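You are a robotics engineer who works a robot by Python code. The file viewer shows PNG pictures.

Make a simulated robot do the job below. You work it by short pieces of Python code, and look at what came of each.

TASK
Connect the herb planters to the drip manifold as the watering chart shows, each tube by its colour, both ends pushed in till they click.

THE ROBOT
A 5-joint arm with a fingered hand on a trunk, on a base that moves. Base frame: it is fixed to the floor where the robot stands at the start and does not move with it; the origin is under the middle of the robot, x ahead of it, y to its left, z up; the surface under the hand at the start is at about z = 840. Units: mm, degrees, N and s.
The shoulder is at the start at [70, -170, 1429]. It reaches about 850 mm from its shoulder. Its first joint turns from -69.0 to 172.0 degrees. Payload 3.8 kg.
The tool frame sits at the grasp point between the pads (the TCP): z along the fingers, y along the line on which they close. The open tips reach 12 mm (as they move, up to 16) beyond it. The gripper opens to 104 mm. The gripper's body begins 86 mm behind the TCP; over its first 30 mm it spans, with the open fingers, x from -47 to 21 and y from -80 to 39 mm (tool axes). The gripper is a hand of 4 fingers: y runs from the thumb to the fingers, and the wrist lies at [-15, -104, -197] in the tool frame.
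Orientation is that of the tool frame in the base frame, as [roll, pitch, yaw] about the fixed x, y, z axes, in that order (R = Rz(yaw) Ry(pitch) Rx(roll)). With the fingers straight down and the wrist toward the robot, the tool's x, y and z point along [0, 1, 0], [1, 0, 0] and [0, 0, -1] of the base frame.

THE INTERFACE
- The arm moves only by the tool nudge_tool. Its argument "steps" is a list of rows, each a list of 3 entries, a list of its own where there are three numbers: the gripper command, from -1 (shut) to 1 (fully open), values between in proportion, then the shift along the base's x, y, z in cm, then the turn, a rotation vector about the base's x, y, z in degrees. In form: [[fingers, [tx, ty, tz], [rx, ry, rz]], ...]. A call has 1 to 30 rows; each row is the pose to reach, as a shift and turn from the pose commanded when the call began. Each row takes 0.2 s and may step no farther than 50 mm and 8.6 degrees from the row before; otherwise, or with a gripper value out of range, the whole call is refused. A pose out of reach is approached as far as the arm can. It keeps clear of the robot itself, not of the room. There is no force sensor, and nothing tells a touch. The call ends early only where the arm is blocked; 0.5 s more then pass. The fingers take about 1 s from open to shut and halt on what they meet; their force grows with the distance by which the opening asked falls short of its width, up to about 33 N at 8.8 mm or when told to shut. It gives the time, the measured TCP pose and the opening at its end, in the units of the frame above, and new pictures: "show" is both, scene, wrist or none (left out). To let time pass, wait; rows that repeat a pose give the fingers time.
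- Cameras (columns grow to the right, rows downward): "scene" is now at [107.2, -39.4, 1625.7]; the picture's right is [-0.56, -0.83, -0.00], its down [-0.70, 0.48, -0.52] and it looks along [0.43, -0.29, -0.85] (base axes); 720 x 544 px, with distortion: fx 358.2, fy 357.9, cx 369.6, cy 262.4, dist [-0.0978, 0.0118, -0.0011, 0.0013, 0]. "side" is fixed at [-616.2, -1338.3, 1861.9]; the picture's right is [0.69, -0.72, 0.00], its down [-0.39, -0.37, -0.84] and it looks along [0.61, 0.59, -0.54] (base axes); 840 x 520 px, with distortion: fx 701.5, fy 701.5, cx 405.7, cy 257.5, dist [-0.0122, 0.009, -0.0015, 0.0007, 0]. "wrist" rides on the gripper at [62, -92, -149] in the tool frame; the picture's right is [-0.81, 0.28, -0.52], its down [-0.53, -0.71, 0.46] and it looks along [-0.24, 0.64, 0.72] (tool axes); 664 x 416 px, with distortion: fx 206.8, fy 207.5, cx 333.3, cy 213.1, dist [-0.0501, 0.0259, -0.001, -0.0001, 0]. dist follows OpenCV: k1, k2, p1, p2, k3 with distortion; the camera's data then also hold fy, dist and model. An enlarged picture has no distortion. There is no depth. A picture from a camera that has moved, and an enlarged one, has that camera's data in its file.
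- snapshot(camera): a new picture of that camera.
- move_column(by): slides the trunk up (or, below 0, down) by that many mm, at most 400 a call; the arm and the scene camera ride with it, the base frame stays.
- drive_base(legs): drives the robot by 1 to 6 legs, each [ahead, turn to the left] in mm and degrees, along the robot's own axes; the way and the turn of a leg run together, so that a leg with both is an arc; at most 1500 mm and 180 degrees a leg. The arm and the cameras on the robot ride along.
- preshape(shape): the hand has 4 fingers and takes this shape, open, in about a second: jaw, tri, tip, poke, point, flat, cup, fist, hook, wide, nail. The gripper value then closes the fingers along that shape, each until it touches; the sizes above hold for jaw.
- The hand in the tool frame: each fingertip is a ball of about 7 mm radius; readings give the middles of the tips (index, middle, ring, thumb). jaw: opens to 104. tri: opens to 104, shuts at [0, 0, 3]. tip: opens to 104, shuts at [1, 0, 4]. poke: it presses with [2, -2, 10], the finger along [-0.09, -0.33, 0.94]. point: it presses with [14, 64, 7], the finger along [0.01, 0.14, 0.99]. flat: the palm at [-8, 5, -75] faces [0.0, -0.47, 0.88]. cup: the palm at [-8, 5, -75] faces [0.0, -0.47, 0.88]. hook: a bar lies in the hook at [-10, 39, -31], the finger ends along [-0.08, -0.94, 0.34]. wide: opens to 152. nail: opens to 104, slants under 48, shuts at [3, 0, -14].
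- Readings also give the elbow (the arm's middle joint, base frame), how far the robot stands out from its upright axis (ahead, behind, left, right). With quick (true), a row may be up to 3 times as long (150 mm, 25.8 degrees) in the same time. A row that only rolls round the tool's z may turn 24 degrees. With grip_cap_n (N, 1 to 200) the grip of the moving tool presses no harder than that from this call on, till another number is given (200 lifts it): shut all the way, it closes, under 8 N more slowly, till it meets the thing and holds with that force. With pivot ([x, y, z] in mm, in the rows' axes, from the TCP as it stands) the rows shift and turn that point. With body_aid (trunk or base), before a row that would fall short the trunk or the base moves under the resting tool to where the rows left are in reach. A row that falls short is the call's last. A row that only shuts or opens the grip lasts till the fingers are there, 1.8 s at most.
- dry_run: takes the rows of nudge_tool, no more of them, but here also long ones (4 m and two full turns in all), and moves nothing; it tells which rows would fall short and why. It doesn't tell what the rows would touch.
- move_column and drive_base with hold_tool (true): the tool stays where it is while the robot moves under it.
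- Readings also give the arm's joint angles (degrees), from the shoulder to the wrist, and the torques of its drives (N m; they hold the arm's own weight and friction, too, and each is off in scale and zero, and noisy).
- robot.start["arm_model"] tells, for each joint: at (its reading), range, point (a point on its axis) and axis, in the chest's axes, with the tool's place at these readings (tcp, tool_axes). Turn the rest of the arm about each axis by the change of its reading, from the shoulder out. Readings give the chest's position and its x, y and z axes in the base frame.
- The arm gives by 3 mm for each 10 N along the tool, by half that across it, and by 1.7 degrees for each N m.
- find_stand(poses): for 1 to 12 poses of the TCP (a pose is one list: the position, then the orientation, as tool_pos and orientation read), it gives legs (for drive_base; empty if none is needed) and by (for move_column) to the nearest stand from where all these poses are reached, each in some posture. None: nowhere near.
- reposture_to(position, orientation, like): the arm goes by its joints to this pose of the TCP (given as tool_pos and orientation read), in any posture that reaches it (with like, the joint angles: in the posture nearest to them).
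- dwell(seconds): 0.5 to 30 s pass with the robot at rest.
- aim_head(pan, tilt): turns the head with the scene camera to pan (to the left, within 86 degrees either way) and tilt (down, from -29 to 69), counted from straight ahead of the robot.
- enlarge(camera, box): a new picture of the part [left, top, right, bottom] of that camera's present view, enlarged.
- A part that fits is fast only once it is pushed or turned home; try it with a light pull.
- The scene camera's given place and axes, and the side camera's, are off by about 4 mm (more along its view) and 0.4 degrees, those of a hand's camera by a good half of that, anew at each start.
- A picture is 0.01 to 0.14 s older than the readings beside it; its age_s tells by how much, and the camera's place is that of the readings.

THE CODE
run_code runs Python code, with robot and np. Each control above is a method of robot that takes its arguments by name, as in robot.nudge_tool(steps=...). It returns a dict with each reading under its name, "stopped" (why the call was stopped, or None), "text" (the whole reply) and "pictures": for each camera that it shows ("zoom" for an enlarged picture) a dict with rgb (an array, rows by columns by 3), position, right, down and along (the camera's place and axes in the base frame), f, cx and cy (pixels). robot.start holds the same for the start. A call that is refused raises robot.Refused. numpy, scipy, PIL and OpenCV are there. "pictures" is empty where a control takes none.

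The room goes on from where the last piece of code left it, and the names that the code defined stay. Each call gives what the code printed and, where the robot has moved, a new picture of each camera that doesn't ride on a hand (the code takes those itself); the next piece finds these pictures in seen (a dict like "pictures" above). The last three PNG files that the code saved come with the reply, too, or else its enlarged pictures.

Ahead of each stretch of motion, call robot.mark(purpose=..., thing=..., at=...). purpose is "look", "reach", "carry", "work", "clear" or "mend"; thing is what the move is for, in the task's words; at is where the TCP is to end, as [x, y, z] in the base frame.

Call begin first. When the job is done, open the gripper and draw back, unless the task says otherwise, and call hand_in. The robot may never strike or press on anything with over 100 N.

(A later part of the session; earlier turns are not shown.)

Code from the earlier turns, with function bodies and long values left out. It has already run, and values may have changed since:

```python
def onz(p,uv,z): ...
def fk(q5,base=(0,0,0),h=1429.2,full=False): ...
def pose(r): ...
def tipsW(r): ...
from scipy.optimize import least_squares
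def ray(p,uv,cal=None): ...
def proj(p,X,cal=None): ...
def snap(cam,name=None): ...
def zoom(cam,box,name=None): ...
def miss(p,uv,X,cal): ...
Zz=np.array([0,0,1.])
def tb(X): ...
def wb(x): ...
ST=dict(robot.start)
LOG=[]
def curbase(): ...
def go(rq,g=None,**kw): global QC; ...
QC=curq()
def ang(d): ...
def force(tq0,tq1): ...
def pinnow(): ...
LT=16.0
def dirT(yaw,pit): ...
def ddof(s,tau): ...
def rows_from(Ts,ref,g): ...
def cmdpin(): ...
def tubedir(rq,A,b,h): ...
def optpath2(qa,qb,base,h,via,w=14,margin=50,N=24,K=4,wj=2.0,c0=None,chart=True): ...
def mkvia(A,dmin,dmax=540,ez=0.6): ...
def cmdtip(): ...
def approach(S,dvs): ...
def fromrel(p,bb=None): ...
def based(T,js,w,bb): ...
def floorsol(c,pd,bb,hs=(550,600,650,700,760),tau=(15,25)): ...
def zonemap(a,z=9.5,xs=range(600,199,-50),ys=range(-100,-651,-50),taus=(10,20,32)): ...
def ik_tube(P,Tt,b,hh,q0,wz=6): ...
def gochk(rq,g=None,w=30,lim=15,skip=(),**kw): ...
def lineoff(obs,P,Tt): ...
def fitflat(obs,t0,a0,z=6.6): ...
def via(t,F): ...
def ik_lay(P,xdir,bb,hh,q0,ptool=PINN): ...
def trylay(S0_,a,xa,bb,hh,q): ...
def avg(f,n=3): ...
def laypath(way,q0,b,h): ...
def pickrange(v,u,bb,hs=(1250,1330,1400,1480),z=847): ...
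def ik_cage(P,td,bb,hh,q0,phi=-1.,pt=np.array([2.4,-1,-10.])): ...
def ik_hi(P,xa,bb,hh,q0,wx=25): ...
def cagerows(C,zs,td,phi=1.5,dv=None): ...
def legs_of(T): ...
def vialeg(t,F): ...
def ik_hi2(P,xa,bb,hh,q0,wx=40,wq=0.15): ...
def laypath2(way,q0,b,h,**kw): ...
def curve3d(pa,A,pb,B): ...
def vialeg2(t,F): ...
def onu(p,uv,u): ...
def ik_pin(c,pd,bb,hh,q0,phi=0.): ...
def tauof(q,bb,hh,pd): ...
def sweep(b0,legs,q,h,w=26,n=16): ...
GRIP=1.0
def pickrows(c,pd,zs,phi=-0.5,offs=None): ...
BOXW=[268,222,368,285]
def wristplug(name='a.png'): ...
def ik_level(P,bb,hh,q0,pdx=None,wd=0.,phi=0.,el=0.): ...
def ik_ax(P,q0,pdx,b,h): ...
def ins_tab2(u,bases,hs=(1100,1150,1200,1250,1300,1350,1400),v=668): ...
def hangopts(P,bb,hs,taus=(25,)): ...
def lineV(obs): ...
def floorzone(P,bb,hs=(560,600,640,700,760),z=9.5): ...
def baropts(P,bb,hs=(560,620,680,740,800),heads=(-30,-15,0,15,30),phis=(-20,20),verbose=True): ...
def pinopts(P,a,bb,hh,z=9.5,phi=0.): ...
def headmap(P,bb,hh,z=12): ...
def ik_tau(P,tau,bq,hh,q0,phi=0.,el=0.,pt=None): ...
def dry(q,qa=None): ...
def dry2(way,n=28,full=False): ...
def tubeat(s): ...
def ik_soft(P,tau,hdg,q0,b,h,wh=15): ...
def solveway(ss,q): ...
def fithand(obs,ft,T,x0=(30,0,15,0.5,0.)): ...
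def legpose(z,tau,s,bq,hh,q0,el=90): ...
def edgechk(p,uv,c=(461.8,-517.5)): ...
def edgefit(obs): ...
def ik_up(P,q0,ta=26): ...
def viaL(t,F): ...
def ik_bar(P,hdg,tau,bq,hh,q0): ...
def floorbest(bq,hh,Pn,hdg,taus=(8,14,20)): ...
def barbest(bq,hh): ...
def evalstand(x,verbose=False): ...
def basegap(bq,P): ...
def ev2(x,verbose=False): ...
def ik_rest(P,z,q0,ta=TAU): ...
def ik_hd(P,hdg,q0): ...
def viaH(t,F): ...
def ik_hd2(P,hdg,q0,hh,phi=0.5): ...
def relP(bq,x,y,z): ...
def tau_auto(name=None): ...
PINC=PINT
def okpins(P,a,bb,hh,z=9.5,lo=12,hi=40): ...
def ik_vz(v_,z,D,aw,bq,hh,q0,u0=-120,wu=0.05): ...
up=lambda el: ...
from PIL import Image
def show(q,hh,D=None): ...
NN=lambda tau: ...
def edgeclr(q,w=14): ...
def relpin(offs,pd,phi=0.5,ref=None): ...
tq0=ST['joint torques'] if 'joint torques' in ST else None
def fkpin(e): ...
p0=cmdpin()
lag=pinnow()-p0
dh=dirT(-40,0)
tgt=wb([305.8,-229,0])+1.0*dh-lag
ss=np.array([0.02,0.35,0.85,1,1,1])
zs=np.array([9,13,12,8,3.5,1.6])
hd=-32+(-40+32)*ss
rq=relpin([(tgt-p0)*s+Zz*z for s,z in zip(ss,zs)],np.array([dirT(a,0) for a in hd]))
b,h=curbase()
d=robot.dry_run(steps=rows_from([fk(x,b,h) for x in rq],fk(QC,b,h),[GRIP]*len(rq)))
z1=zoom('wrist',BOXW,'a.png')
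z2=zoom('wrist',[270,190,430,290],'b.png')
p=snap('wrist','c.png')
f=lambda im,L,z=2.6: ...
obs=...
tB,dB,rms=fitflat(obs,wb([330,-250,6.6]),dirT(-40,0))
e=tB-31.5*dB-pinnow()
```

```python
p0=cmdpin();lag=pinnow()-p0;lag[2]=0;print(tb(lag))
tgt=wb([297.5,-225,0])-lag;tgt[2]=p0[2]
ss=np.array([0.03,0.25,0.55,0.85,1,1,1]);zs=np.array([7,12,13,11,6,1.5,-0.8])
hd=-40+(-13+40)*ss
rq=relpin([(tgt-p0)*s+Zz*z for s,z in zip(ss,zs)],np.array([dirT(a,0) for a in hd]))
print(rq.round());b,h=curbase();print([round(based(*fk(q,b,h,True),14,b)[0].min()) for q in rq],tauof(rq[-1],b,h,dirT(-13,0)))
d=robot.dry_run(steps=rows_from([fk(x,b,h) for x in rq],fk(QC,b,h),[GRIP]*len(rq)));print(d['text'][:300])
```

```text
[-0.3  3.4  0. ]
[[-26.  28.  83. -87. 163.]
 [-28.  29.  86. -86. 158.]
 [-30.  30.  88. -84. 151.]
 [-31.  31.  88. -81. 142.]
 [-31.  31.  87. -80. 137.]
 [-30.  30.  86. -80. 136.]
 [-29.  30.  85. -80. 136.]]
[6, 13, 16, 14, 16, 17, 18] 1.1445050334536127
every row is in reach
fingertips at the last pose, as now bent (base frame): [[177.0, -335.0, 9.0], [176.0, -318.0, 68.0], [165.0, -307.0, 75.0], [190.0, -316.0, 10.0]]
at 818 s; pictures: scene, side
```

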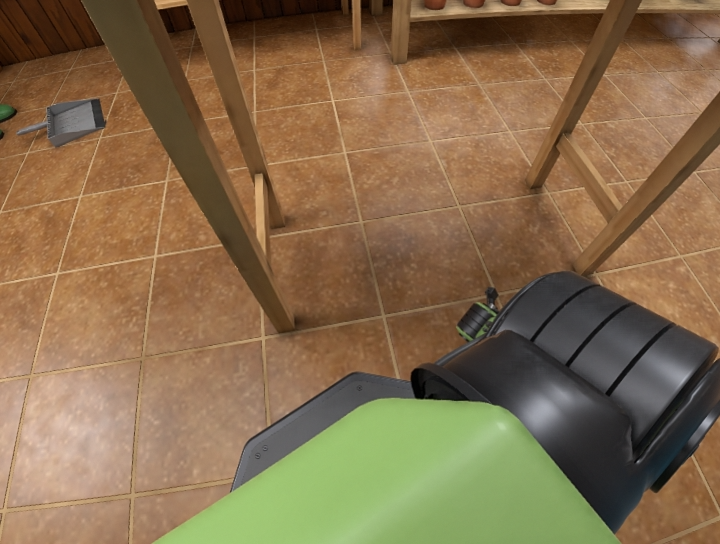

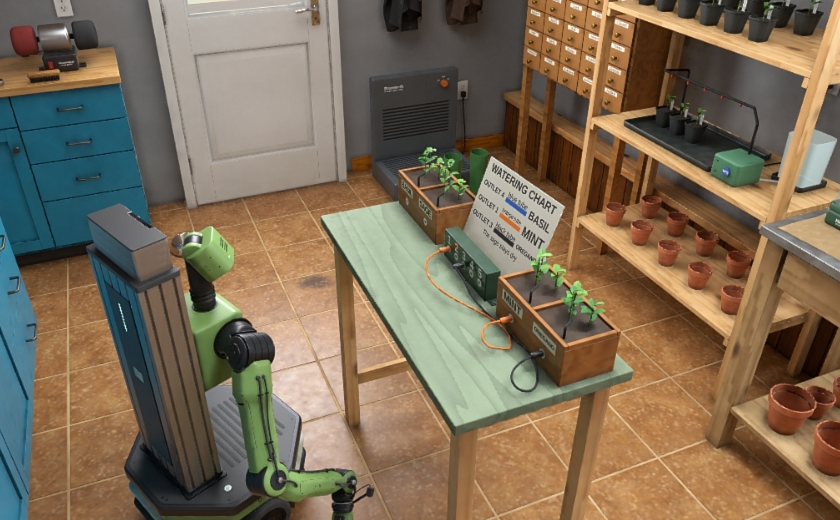

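```python
tgt=wb([298,-225,0])-lag;tgt[2]=p0[2]
ss=np.array([0,0.03,0.3,0.65,0.95,1,1]);zs=np.array([-1.2,7,12,12,8,2,-0.8])
hd=-40+(-18+40)*ss
rq=relpin([(tgt-p0)*s+Zz*z for s,z in zip(ss,zs)],np.array([dirT(a,0) for a in hd]))
go(rq)
print('tips',tb(tipsW(ST)[[0,3]]),ST['fingertips'],fkpin(LOG[-1])[1],cmdpin()[2],force(tq0,ST['joint torques']))
z1=zoom('wrist',BOXW,'a.png');z2=zoom('wrist',[270,190,430,290],'b.png');p=snap('wrist','c.png')
```

```text
t 819.9 tcp(tab) [ 295.9 -226.4   15.2] w 6.4 q [-29.   29.8  85.3 -81.4 140.3] base(tab) [ -0.4 150.3] th 22.91 h 658.1 | fk err [ 0.9 -0.5  0.4] [ 0.1 -0.1 -0. ]
  q-QC [ 0.1 -0.1  0.5 -0.8 -0.9] lag(tab) [0.  2.4 1.7]
tips [[ 294.6 -235.5   10.1]
 [ 300.5 -214.9   11.4]] [[1.2, 9.0, 5.3], [-9.1, -4.0, -54.1], [-25.0, -6.1, -62.1], [0.7, -12.4, 3.7]] 11.985450269476134 10.300001448281215 [ 2.1 -3.   6.9]
at 820 s; pictures: scene, side, a.png, b.png, c.png
```

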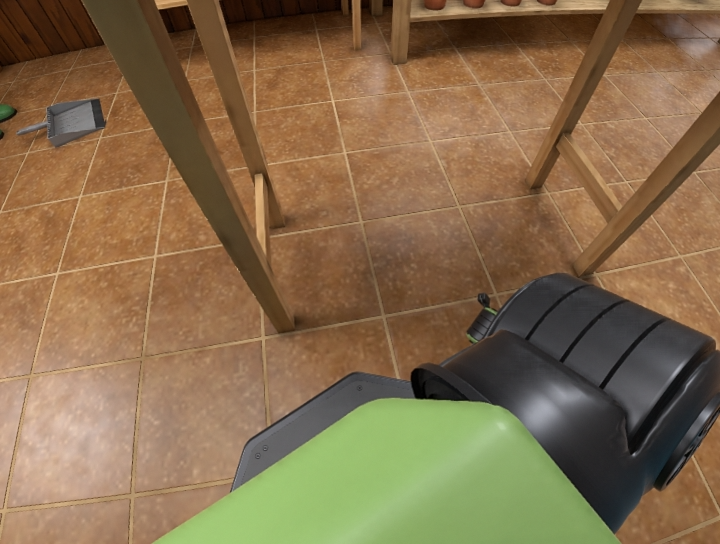

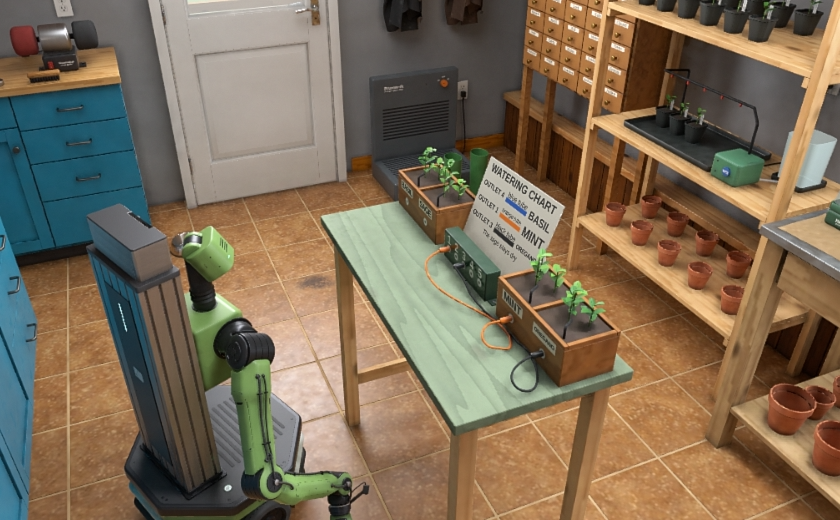

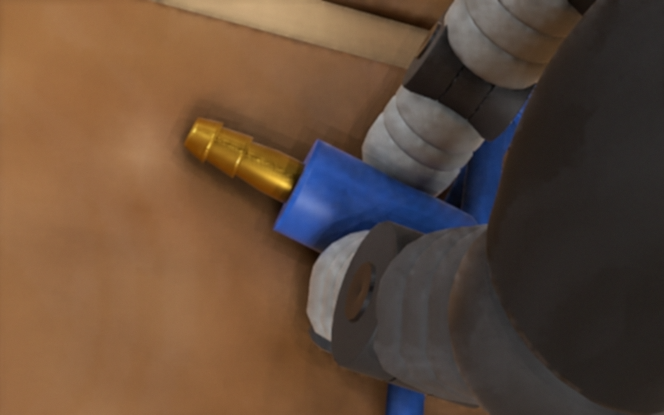

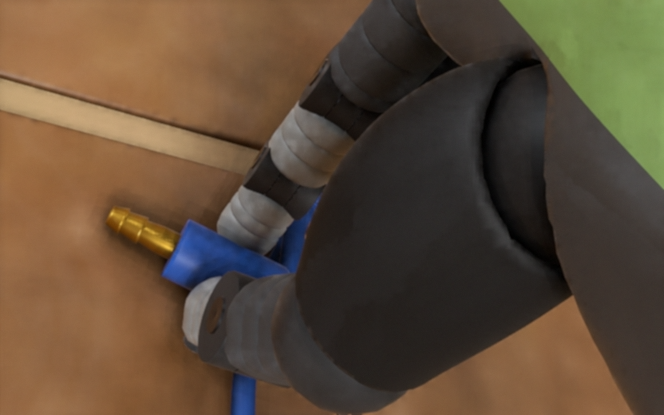

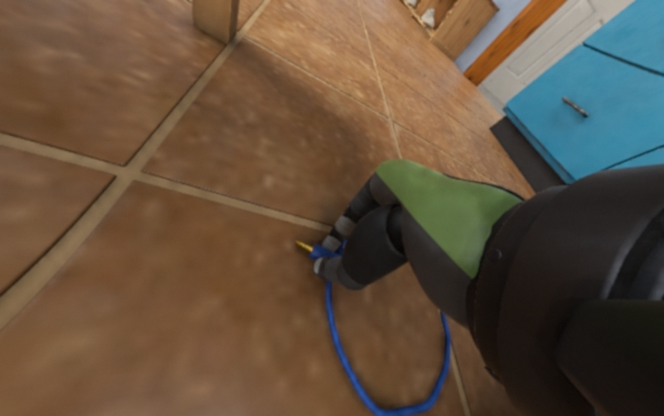

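```python
T=pose(ST);P0=T[:3,3]+T[:3,:3]@np.array([16,-1.5,8])
for i,n in enumerate('xyz'): print(n,(proj(z1,P0+T[:3,i])-proj(z1,P0)).round(1))
print('A tube',f(z1,[(405,388),(406,412),(455,200),(462,170)]),f(p,[(329,290),(331,320),(342,357)]),'B tube',f(z1,[(477,205),(486,160),(505,130)],6))
print('pin',tb(pinnow()))
def fit_y(obs,y,yaw=0.,x0=(30,12,0.25)):
    T=pose(ST)
    def unp(x):
        d=np.array([np.cos(x[2])*np.cos(yaw),np.sin(yaw),np.sin(x[2])*np.cos(yaw)]);return np.array([x[0],y+32*np.sin(yaw),x[1]]),d
    def ff(x):
        t,d=unp(x);tw=T[:3,3]+T[:3,:3]@t;dw=T[:3,:3]@d;r=[]
        for p_,k,uv in obs:
            if k=='side': o,v=ray(p_,uv);n=np.cross(v,dw);n/=np.linalg.norm(n);r.append(abs((tw-o)@n)-6.6)
            else: r+=list(miss(p_,uv,tw-dw*{'tip':0,'front':LT}[k],None))
        return r
    s=least_squares(ff,x0);t,d=unp(s.x);pn=np.array([0.8,y,4.2]);a=t-d*((t-pn)@d);n=np.array([-d[2],0,d[0]])
    return 'tau %.1f behind %.1f shallow %.2f rms %.2f'%(np.degrees(s.x[2]),(t-pn)@d,(a-pn)@n,np.sqrt(np.mean(s.fun**2)))
now=[(z1,'tip',(190,136)),(z1,'front',(295,185)),(z1,'side',(318,140)),(z1,'side',(362,160)),(z1,'side',(275,230)),(z1,'side',(318,251))]
rest=[(z1,'tip',(186,150)),(z1,'front',(294,191)),(z1,'side',(314,147)),(z1,'side',(362,164)),(z1,'side',(277,238)),(z1,'side',(325,257))]
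for y in (-1.7,-0.7):
  for yw in (0,0.05): print(y,yw,'now',fit_y(now,y,yw),'| on floor',fit_y(rest,y,yw))
```

```text
x [-6.2 -3.7]
y [ 2.5 -6.1]
z [-3.3  2.5]
A tube [[292.1, -204.6], [291.9, -201.5], [284.3, -232.9], [283.1, -238.0]] [[292.0, -197.2], [289.9, -174.1], [280.3, -149.3]] B tube [[282.6, -231.2], [280.9, -238.7], [277.4, -244.5]]
pin [ 297.6 -225.2   10.7]
-1.7 0 now tau 11.1 behind 30.2 shallow 5.04 rms 0.12 | on floor tau 19.0 behind 30.7 shallow 4.98 rms 0.08
-1.7 0.05 now tau 16.4 behind 30.7 shallow 5.16 rms 0.13 | on floor tau 23.9 behind 31.5 shallow 5.13 rms 0.13
-0.7 0 now tau 11.2 behind 30.1 shallow 6.85 rms 0.15 | on floor tau 18.9 behind 30.9 shallow 6.85 rms 0.12
-0.7 0.05 now tau 16.3 behind 30.8 shallow 6.99 rms 0.18 | on floor tau 23.8 behind 31.8 shallow 6.99 rms 0.19
at 820 s; pictures: none, as the robot has not moved
```

```python
z4=zoom('wrist',[322,234,358,264]);im=np.clip((z4['rgb']/255.)**0.6*255,0,255).astype(np.uint8);Image.fromarray(im).save('a.png')
T=pose(ST);print(np.degrees(np.arcsin(T[2,0])),np.degrees(np.arcsin(T[2,1])))
pn=pinnow();dh=np.cross(T[:3,1],-Zz);dh/=np.linalg.norm(dh);nl=np.cross(Zz,dh)
for s in (6,9,12,15): print(s,[proj(z4,np.r_[(pn-dh*s+nl*l)[:2],2.6]).round().tolist() for l in (-6,-10,-14)])
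for uv in [(405,388),(406,412)]:
    e=onz(z1,uv,2.6)-pn;print('thumb side: behind',-e@dh,'lat',e@nl)
for uv in [(329,290),(330,305),(331,320)]:
    e=onz(p,uv,2.6)-pn;print('thumb side: behind',-e@dh,'lat',e@nl)
```

```text
3.399999999999999 0.7985917710654978
6 [[233.0, 279.0], [246.0, 238.0], [259.0, 199.0]]
9 [[264.0, 295.0], [276.0, 255.0], [289.0, 216.0]]
12 [[294.0, 312.0], [306.0, 272.0], [318.0, 232.0]]
15 [[324.0, 329.0], [336.0, 288.0], [347.0, 249.0]]
thumb side: behind 11.362870650629565 lat 18.03062999458292
thumb side: behind 12.478851636098536 lat 20.921614350337492
thumb side: behind 13.673667110463375 lat 25.046082324396227
thumb side: behind 18.30836006105465 lat 36.08975507112255
thumb side: behind 22.650043259625765 lat 46.440074669294354
at 820 s; pictures: a.png
```

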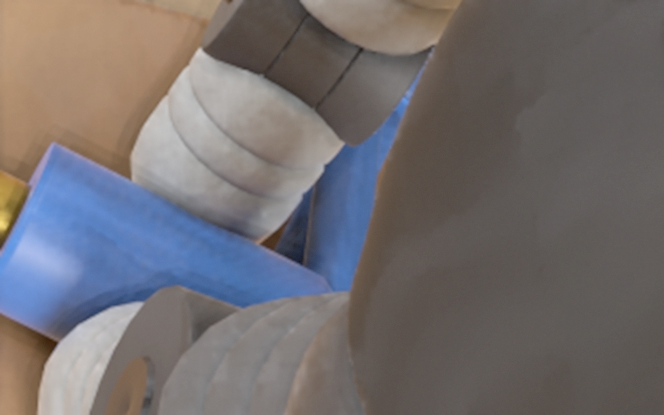

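```python
ss=np.array([0,0.4,1,1,1,1]);zs=np.array([7,11,10,5,1.5,0.3])
rq=relpin([-dh*5*s+Zz*z for s,z in zip(ss,zs)],dirT(-18,0))
go(rq)
print('tips',tb(tipsW(ST)[[0,3]]),ST['fingertips'],fkpin(LOG[-1])[1],cmdpin()[2],force(tq0,ST['joint torques']))
z1=zoom('wrist',BOXW,'a.png');p=snap('wrist','c.png')
z4=zoom('wrist',[322,234,358,264]);im=np.clip((z4['rgb']/255.)**0.6*255,0,255).astype(np.uint8);Image.fromarray(im).save('b.png')
```

```text
t 821.4 tcp(tab) [ 292.7 -224.7   16.3] w 4.7 q [-29.6  29.6  86.  -81.7 140.4] base(tab) [ -0.4 150.3] th 22.91 h 658.1 | fk err [-0.5  0.5 -0.3] [ 0.  -0.1 -0. ]
  q-QC [ 0.1 -0.1  0.6 -0.9 -0.9] lag(tab) [-0.1  2.8  1.8]
tips [[ 291.4 -233.8   11.2]
 [ 297.1 -211.5   12.4]] [[1.2, 9.0, 5.3], [-9.1, -4.0, -54.1], [-25.0, -6.1, -62.1], [0.1, -14.0, 3.7]] 12.359188423612876 10.600001650528583 [ 2.5 -4.5  7. ]
at 821 s; pictures: scene, side, a.png, c.png, b.png
```

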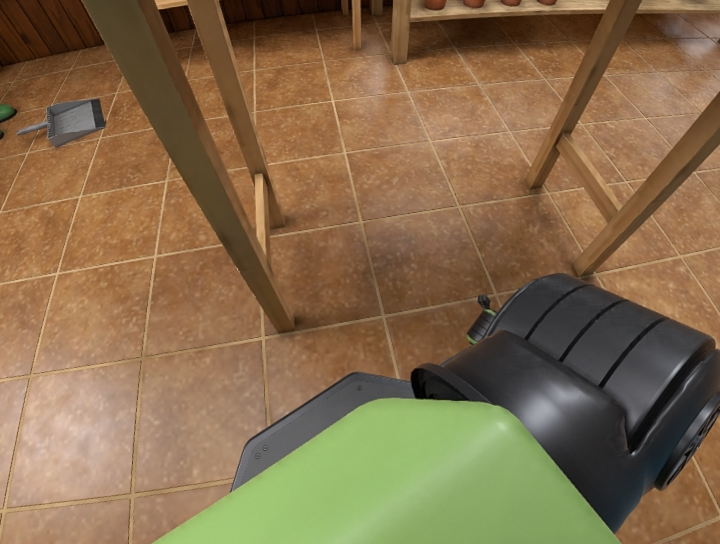

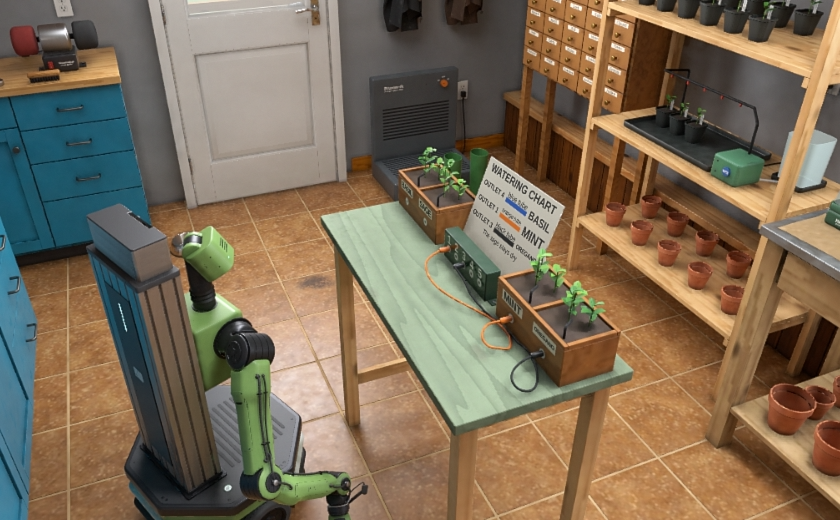

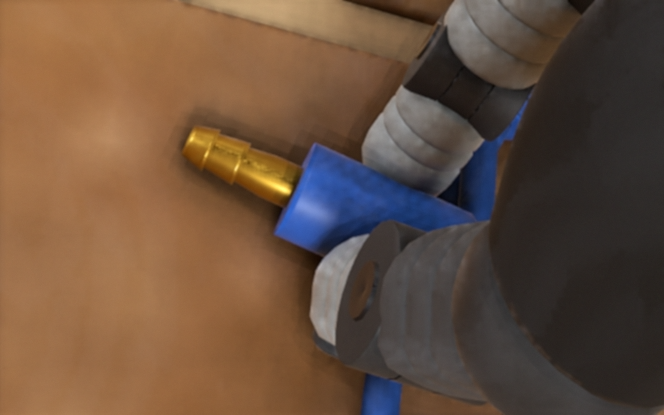

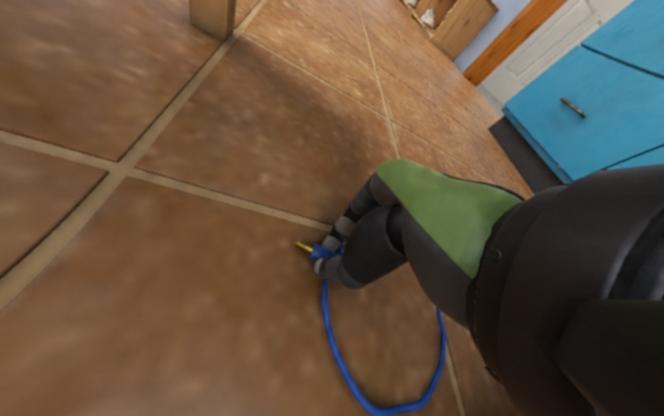

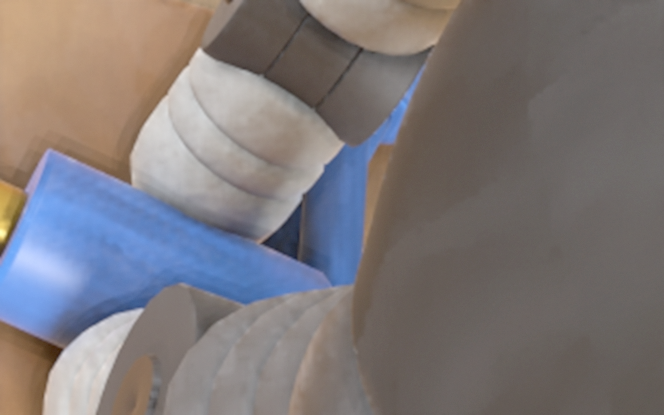

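```python
rq=relpin([dh*0.5+Zz*-0.5,dh*1.0+Zz*-1.0,dh*1.0+Zz*-1.0],dirT(-18,0))
go(rq,grip_cap_n=1.5)
print('tips',tb(tipsW(ST)[[0,3]]),ST['fingertips'],fkpin(LOG[-1])[1],cmdpin()[2],force(tq0,ST['joint torques']))
z1=zoom('wrist',BOXW,'a.png')
z4=zoom('wrist',[322,234,358,264]);im=np.clip((z4['rgb']/255.)**0.6*255,0,255).astype(np.uint8);Image.fromarray(im).save('b.png')
```

```text
t 822.3 tcp(tab) [ 293.2 -225.4   15.3] w 6.2 q [-29.4  29.6  85.7 -81.6 140.2] base(tab) [ -0.3 150.2] th 22.91 h 657.9 | fk err [-0.1  0.4 -0.1] [ 0.1 -0.1  0.1]
  q-QC [-0.  -0.   0.7 -0.9 -0.9] lag(tab) [-0.2  2.7  2.2]
tips [[ 291.1 -235.5   10.3]
 [ 298.8 -212.7   12.6]] [[0.8, 10.2, 5.2], [-8.8, -4.0, -51.7], [-24.9, -6.6, -59.6], [1.4, -13.8, 2.6]] 11.557277296213263 9.400001650528566 [ 2.4 -3.8  6.2]
at 823 s; pictures: scene, side, a.png, b.png
```

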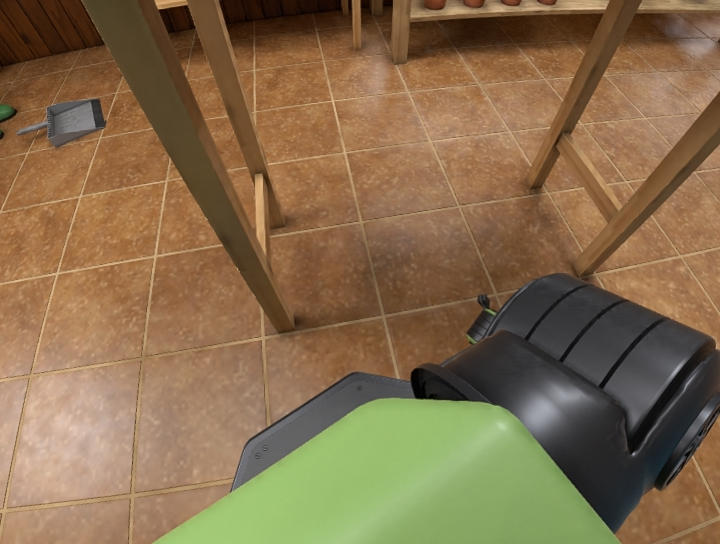

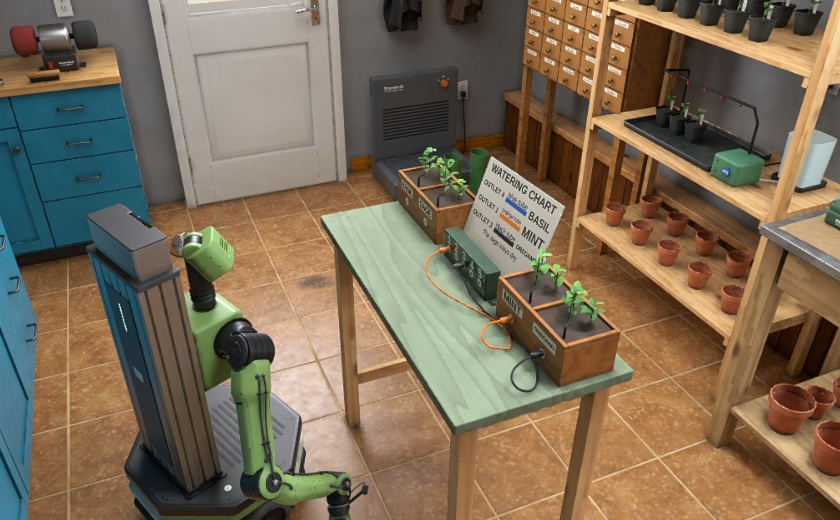

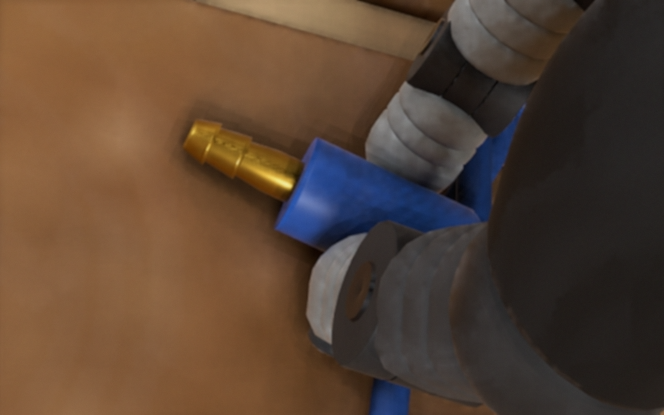

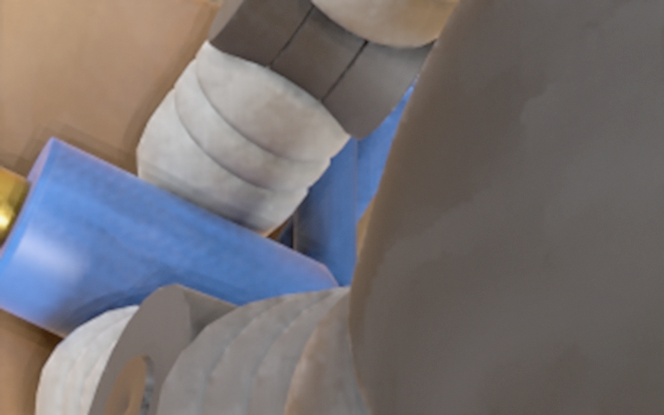

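```python
b,h=curbase()
for P in ((287,-228),(380,-280)):
  for a in (0,15,30,45):
    o=[]
    for ph in (-8,0,8):
        q,e=ik_pin(wb([P[0],P[1],10.5]),dirT(a,0),b,h,QC,ph);T,js=fk(q,b,h,True)
        o.append('%s e%.0f tau %.0f b%.0f'%(q.round().astype(int),e,tauof(q,b,h,dirT(a,0)),based(T,js,14,b)[0].min()))
    print(P,a,' | '.join(o))
for ta in (0,-12,-25):
    DD=ddof(1,ta);TT=PINC+31*DD;print('== tau',ta)
    ins_tab2(-163,[(0,149.5,23),(0,149.5,5),(0,149.5,40)],hs=(1250,1350,1450),v=655)
```

```text
(287, -228) 0 [-40  34  90 -60 135] e0 tau 7 b25 | [-30  31  85 -79 120] e0 tau -8 b18 | [-17  29  73 -94 105] e12 tau -26 b19
(287, -228) 15 [-41  35  89 -57 120] e0 tau 2 b33 | [-28  31  83 -81 100] e8 tau -20 b23 | [-27  31  83 -82 101] e27 tau -20 b25
(287, -228) 30 [-39  35  89 -58 101] e0 tau -7 b35 | [-35  34  88 -67  95] e19 tau -14 b30 | [-35  35  89 -68  96] e39 tau -15 b31
(287, -228) 45 [-42  37  89 -50  89] e5 tau -8 b44 | [-41  37  89 -51  90] e26 tau -9 b46 | [-41  38  89 -52  90] e46 tau -9 b47
(380, -280) 0 [-32  38  75 -47 140] e0 tau 18 b74 | [-24  36  73 -63 126] e0 tau 6 b61 | [-10  34  62 -79 107] e10 tau -14 b57
(380, -280) 15 [-34  40  74 -37 129] e0 tau 17 b87 | [-24  37  73 -61 109] e0 tau -3 b67 | [-19  36  70 -70 101] e18 tau -11 b64
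(380, -280) 30 [ -8  34  59 -73  69] e0 tau -31 b60 | [-25  38  74 -56  95] e4 tau -8 b73 | [-25  39  74 -57  95] e24 tau -9 b76
(380, -280) 45 [-18  36  69 -62  66] e0 tau -26 b66 | [-31  41  74 -41  89] e8 tau -4 b89 | [-31  41  75 -41  89] e28 tau -5 b91
== tau 0
(0, 149.5, 23)
   h1250 phi -4 q [  30   39   71 -108   91] cond 0.31  tab (30, 7) pl (11, 6)
   h1350 phi -7 q [ 29  34  54 -91  94] cond 0.39  tab (29, 7) pl (11, 6)
(0, 149.5, 5)
   h1250 phi -24 q [  51   20   50 -100   80] cond 0.56  tab (24, 7) pl (11, 6)
(0, 149.5, 40)
   h1350 phi 13 q [  9  47  60 -96 111] cond 0.3  tab (28, 10) pl (11, 6)
   h1450 phi 2 q [ 21  41  28 -69 108] cond 0.66  tab (30, 10) pl (11, 6)
== tau -12
(0, 149.5, 23)
   h1250 phi -11 q [  42   38   52 -109   79] cond 0.52  tab (27, 7) pl (1, 6)
   h1350 phi -15 q [ 48  34  24 -85  79] cond 1.87  tab (26, 7) pl (1, 6)
(0, 149.5, 5)

(0, 149.5, 40)
   h1350 phi 7 q [ 22  46  43 -96  97] cond 0.43  tab (29, 10) pl (1, 6)
== tau -25
(0, 149.5, 23)

(0, 149.5, 5)

(0, 149.5, 40)
   h1250 phi 2 q [  34   52   40 -111   78] cond 0.6  tab (30, 7) pl (-8, 6)
at 823 s; pictures: none, as the robot has not moved
```

```python
z_prev=zoom('wrist',[290,232,358,275])
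rq=relpin([dh*0.3+Zz*-0.3,dh*0.8+Zz*-1.0,dh*1.0+Zz*-1.6,dh*1.0+Zz*-1.6],np.array([dirT(a,0) for a in (-20,-22.5,-24,-24)]),phi=1.2)
go(rq)
print('tips',tb(tipsW(ST)[[0,3]]),ST['fingertips'],fkpin(LOG[-1])[1],cmdpin()[2],force(tq0,ST['joint torques']))
z1=zoom('wrist',BOXW,'a.png')
z5=zoom('wrist',[290,232,358,275])
def blend(a,c,name):
    A=a['rgb'].astype(float);C=c['rgb'].astype(float);g=lambda X:(X/255.)**0.7*255
    Image.fromarray(np.vstack([g(A),g(C)]).astype(np.uint8)).save(name)
blend(z_prev,z5,'b.png')
```

```text
t 823.9 tcp(tab) [ 293.1 -225.    12.7] w 6.3 q [-27.7  28.8  84.2 -83.7 145. ] base(tab) [ -0.5 150.3] th 22.91 h 658.0 | fk err [ 0.7 -0.   1.1] [-0.1 -0.1  0.1]
  q-QC [ 0.1 -0.1  0.7 -1.  -1.3] lag(tab) [0.  3.  2.2]
tips [[ 290.2 -235.     7.9]
 [ 299.  -212.5    9.9]] [[0.8, 10.2, 5.2], [-8.2, -3.9, -49.6], [-24.6, -6.4, -59.4], [0.3, -13.9, 2.5]] 10.122479831664592 7.900001650528508 [ 1.9 -2.7  8.7]
at 824 s; pictures: scene, side, a.png, b.png
```

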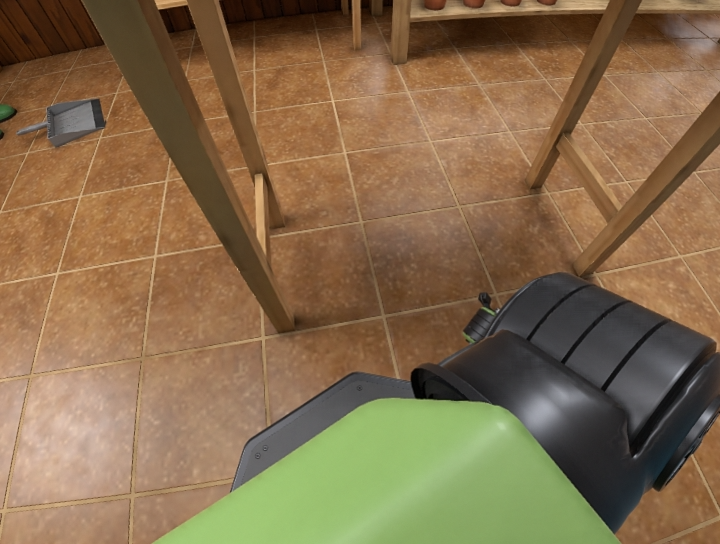

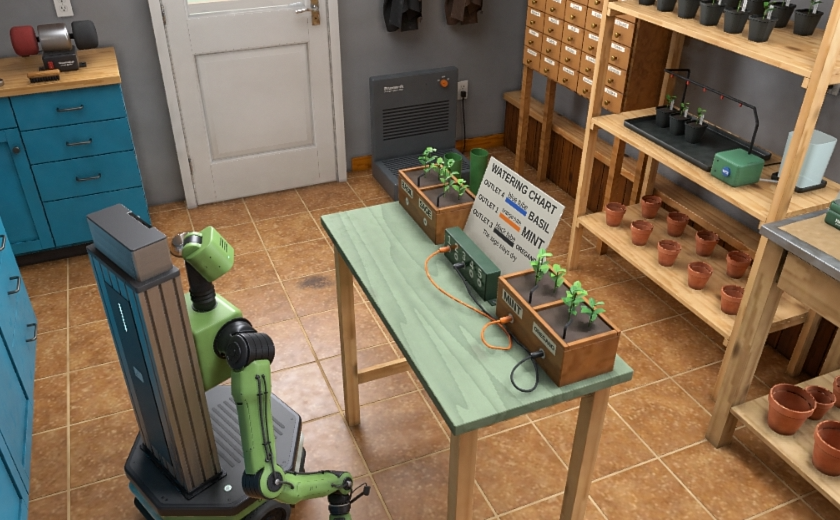

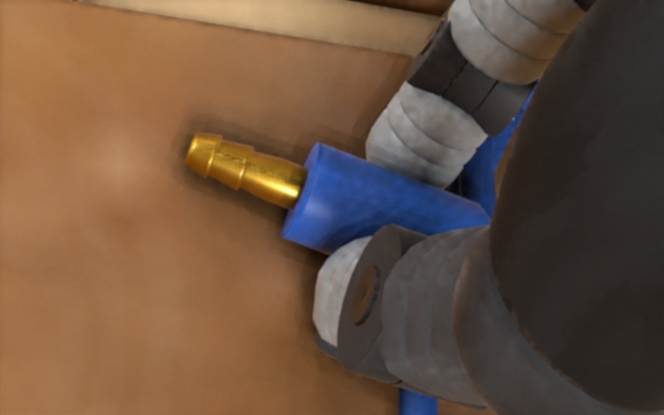

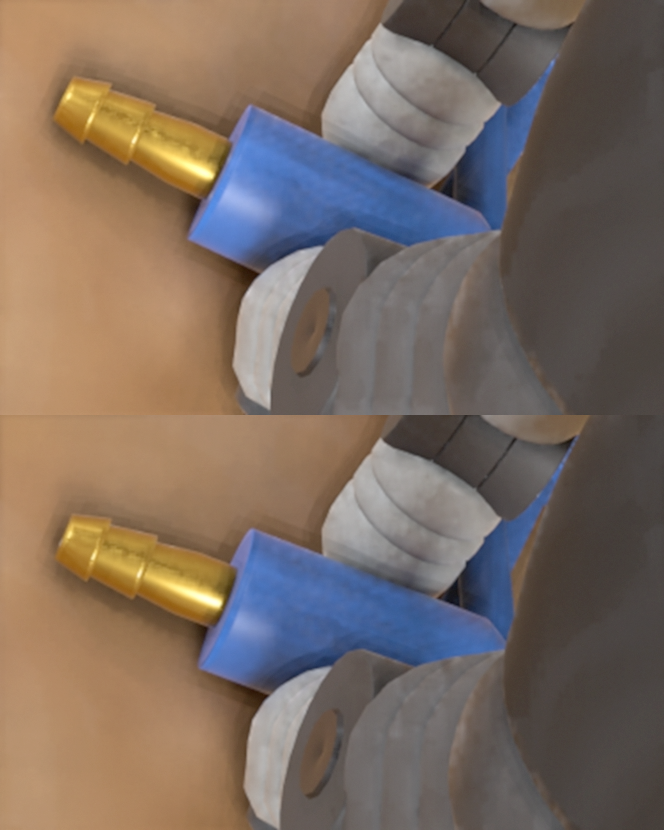

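```python
p0=cmdpin();lag=wb([0.3,2.5,0]);b,h=curbase()
tgt=wb([243,-252,0])-lag;tgt[2]=p0[2]
ss=np.array([0,0,0.05,0.35,0.75,1,1]);zs=np.array([0,12,32,38,34,22,15])
hd=-24+(-12+24)*ss
rq=relpin([(tgt-p0)*s+Zz*z for s,z in zip(ss,zs)],np.array([dirT(a,0) for a in hd]),phi=0.5)
print(rq.round());print([round(based(*fk(q,b,h,True),14,b)[0].min()) for q in rq],tauof(rq[-1],b,h,dirT(-12,0)))
d=robot.dry_run(steps=rows_from([fk(x,b,h) for x in rq],fk(QC,b,h),[GRIP]*len(rq)));print(d['text'][:300])
```

```text
[[-28.  29.  84. -82. 147.]
 [-30.  30.  88. -83. 149.]
 [-34.  32.  93. -85. 152.]
 [-38.  33.  96. -83. 151.]
 [-42.  34.  96. -78. 148.]
 [-42.  34.  93. -75. 144.]
 [-41.  33.  91. -75. 142.]]
[10, 12, 9, 15, 14, 16, 17] 2.7727918473821824
every row is in reach
fingertips at the last pose, as now bent (base frame): [[116.0, -338.0, 21.0], [114.0, -319.0, 76.0], [102.0, -308.0, 84.0], [129.0, -318.0, 23.0]]
at 824 s; pictures: scene, side
```

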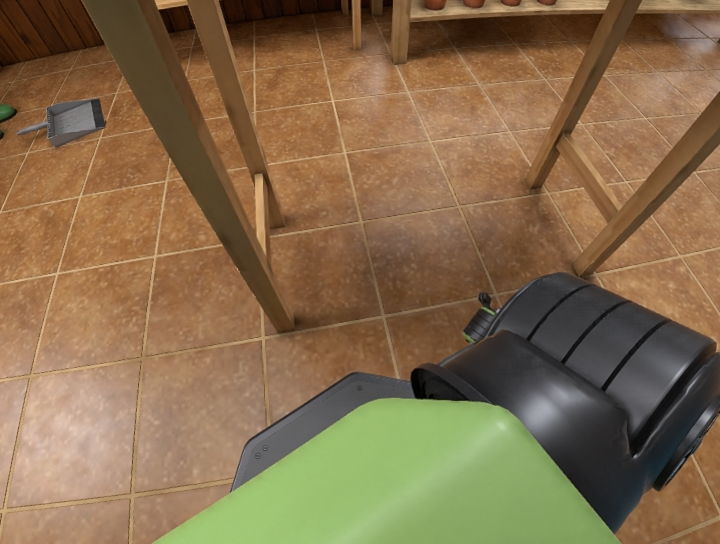

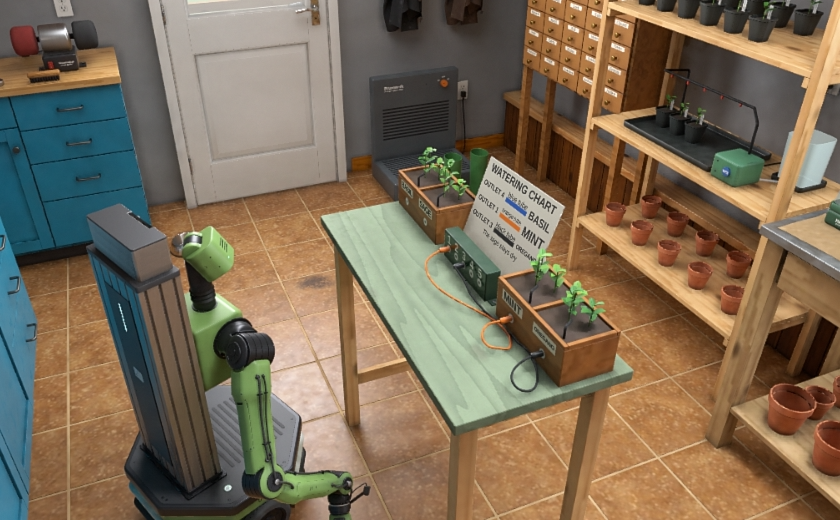

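```python
zs=np.array([0,12,32,38,35,25,20])
rq=relpin([(tgt-p0)*s+Zz*z for s,z in zip(ss,zs)],np.array([dirT(a,0) for a in hd]),phi=0.5)
go(rq,grip_cap_n=3.5)
print('tips',tb(tipsW(ST)[[0,3]]),ST['fingertips'],fkpin(LOG[-1])[1],cmdpin()[2])
z1=zoom('wrist',[255,215,365,284],'a.png');z6=zoom('wrist',[290,232,358,275]);blend(z5,z6,'b.png');p=snap('wrist','c.png')
```

```text
t 825.6 tcp(tab) [ 240.8 -253.8   32.9] w 4.2 q [-41.9  33.3  93.  -76.  142.2] base(tab) [ -0.1 150. ] th 22.91 h 657.9 | fk err [ 0.9  0.3 -0.1] [-0.1 -0.  -0. ]
  q-QC [ 0.1 -0.1  0.5 -0.9 -1.1] lag(tab) [-0.5  2.4  1.3]
tips [[ 239.8 -264.1   27.9]
 [ 244.5 -240.9   28.6]] [[0.8, 10.2, 5.2], [-8.5, -2.9, -53.8], [-24.6, -6.3, -60.3], [0.9, -13.5, 4.2]] 29.090079553608657 27.800002456055957
at 826 s; pictures: scene, side, a.png, b.png, c.png
```

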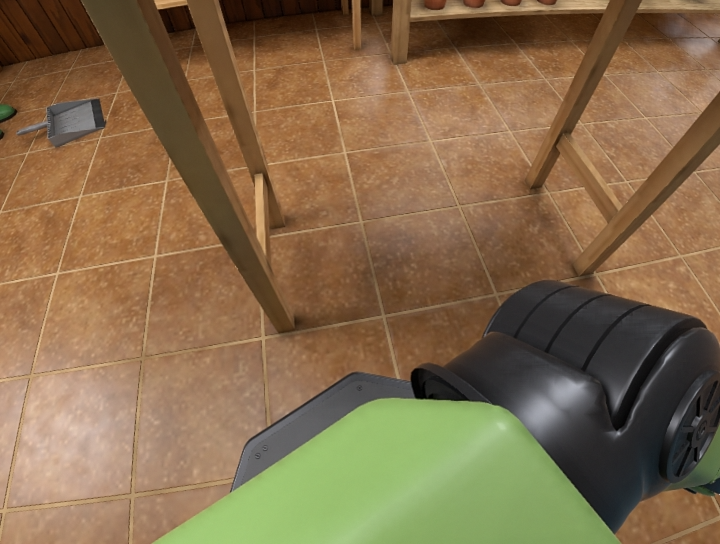

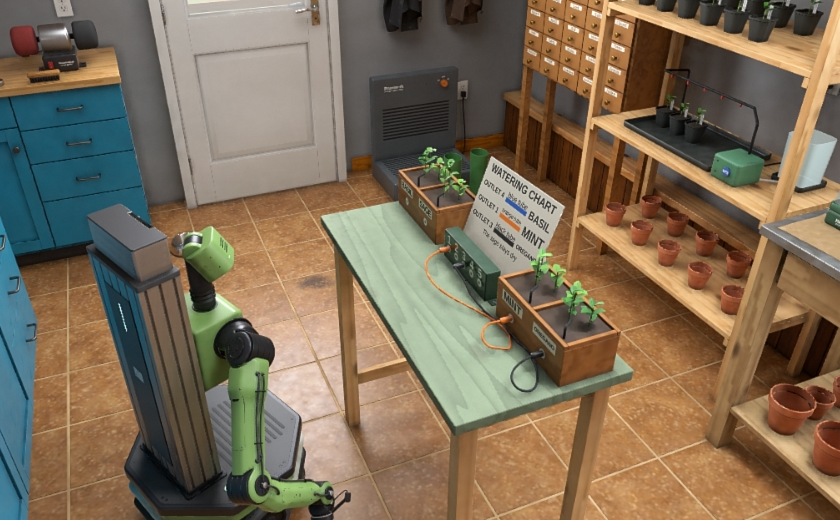

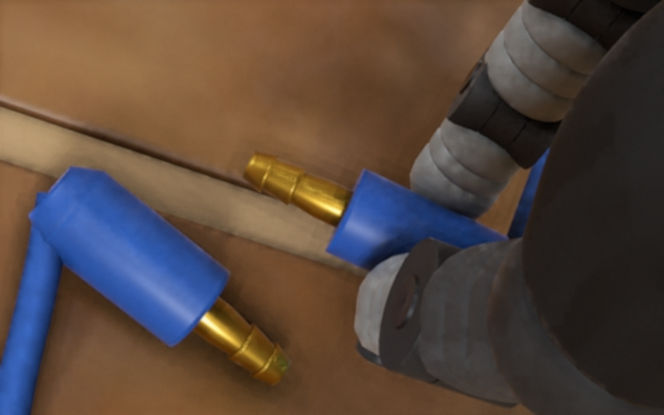

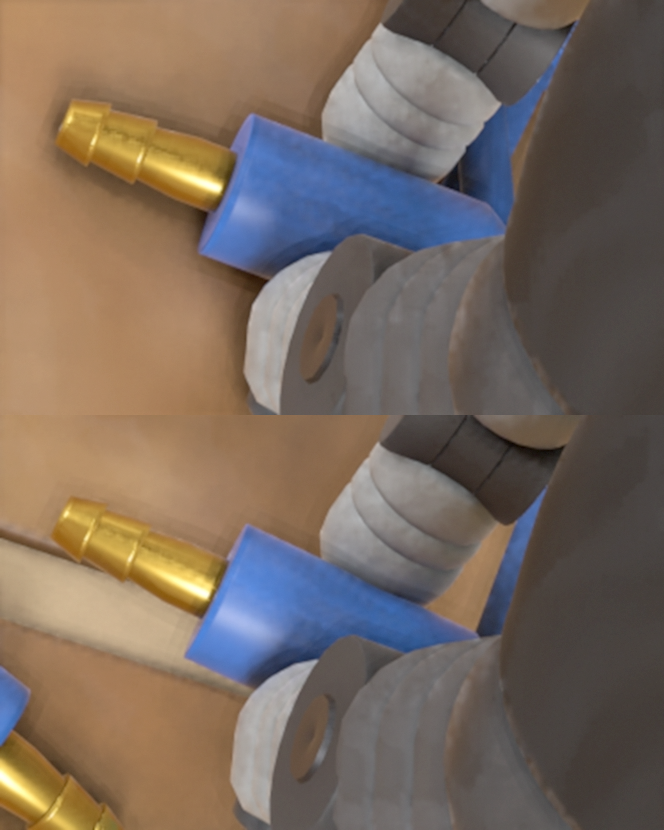

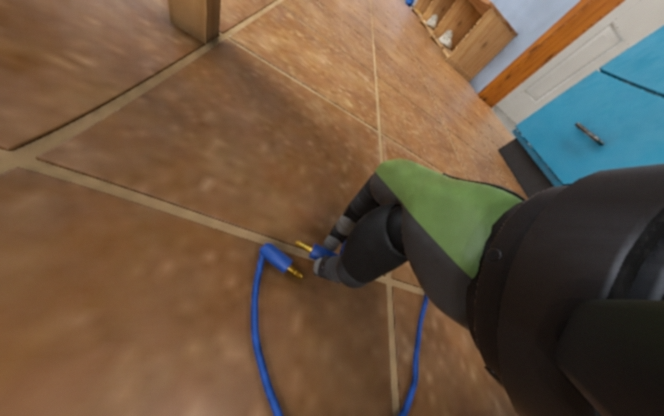

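```python
oA=[(z1,'tip',(277,370)),(z1,'front',(203,316)),(z1,'side',(229,272)),(z1,'side',(103,171)),(z1,'side',(172,347)),(z1,'side',(62,262))]
g0=onz(z1,(277,370),6.6);g1=onz(z1,(60,200),6.6);print(tb(g0),tb(g1))
tA,dA,rms=fitflat(oA,g0,(g0-g1)/np.linalg.norm(g0-g1));print('A tip',tb(tA),ang(dA),rms,'body mid',tb(tA-28.5*dA),'rear',tb(tA-44.5*dA))
print('A tube',f(z1,[(46,215),(36,290),(12,400)]),f(p,[(254,310),(258,352),(272,400)]),'other',f(p,[(425,300),(416,350),(408,405)]))
print('pin',tb(pinnow()))
b,h=curbase();cA=tA-28.5*dA
for a in (-45,-35,-10,0,8):
    o=[]
    for ph in (-8,-4,0):
        q,e=ik_pin(np.r_[cA[:2],20],dirT(a,0),b,h,QC,ph);T,js=fk(q,b,h,True)
        o.append('%s e%.0f tau %.0f b%.0f'%(q.round().astype(int),e,tauof(q,b,h,dirT(a,0)),based(T,js,14,b)[0].min()))
    print(a,' | '.join(o))
```

```text
[ 257.2 -233.1    6.6] [ 294.7 -248.3    6.6]
A tip [ 256.1 -232.6    6.6] 157.48484740682886 0.5567459063054425 body mid [ 282.5 -243.5    6.6] rear [ 297.2 -249.6    6.6]
A tube [[295.4, -247.2], [293.4, -236.1], [291.8, -220.8]] [[287.4, -200.0], [276.3, -174.2], [259.0, -149.2]] other [[93.4, -248.0], [118.6, -193.1], [136.3, -150.6]]
pin [ 242.1 -252.5   28.2]
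-45 [-31  29  86 -82 171] e17 tau 19 b3 | [-30  28  85 -85 171] e9 tau 19 b7 | [-29  28  84 -87 171] e1 tau 19 b6
-35 [-37  31  90 -73 170] e0 tau 20 b9 | [-35  30  88 -78 167] e0 tau 18 b7 | [-32  30  87 -83 162] e0 tau 15 b7
-10 [-42  35  91 -62 149] e0 tau 12 b28 | [-39  34  90 -69 144] e0 tau 8 b24 | [-35  33  89 -76 138] e0 tau 3 b20
0 [-44  36  91 -58 139] e0 tau 9 b35 | [-40  35  91 -66 134] e0 tau 4 b30 | [-35  33  89 -75 126] e0 tau -4 b24
8 [-44  37  91 -55 132] e0 tau 6 b41 | [-40  36  90 -65 125] e0 tau -0 b33 | [-33  33  87 -78 114] e0 tau -12 b26
at 826 s; pictures: none, as the robot has not moved
```

```python
p0=cmdpin();lag=pinnow()-p0;print(tb(lag));lag[2]=0
nA=np.cross(Zz,dirT(-22.5,0))
tgt=cA-0.7*nA-lag;tgt[2]=p0[2]
ss=np.array([0.25,0.7,1,1,1,1]);zs=np.array([1,1.5,0,-3,-6,-7.5])
hd=-12+(-26+12)*ss
rq=relpin([(tgt-p0)*s+Zz*z for s,z in zip(ss,zs)],np.array([dirT(a,0) for a in hd]),phi=0.5)
go(rq)
print('tips',tb(tipsW(ST)[[0,3]]),ST['fingertips'],fkpin(LOG[-1])[1],cmdpin()[2],force(tq0,ST['joint torques']))
z1=zoom('wrist',[275,222,375,285],'a.png');z7=zoom('wrist',[290,232,358,275]);blend(z6,z7,'b.png')
```

```text
[-0.9  2.3  0.4]
t 827.1 tcp(tab) [ 281.6 -244.2   25.6] w 4.3 q [-33.1  31.   88.  -81.4 152.7] base(tab) [ -0.4 150.3] th 22.91 h 658.1 | fk err [-0.3  0.5  0.4] [ 0.1 -0.   0.1]
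  q-QC [ 0.2 -0.1  0.5 -1.2 -1.1] lag(tab) [-0.1  2.6  2. ]
tips [[ 278.7 -254.2   20.8]
 [ 288.9 -232.7   21.4]] [[0.8, 10.2, 5.2], [-8.5, -2.9, -53.8], [-24.6, -6.3, -60.3], [0.9, -13.5, 4.2]] 22.44389253249682 20.500002680140078 [ 3.2 -4.6  6.3]
at 827 s; pictures: scene, side, a.png, b.png
```

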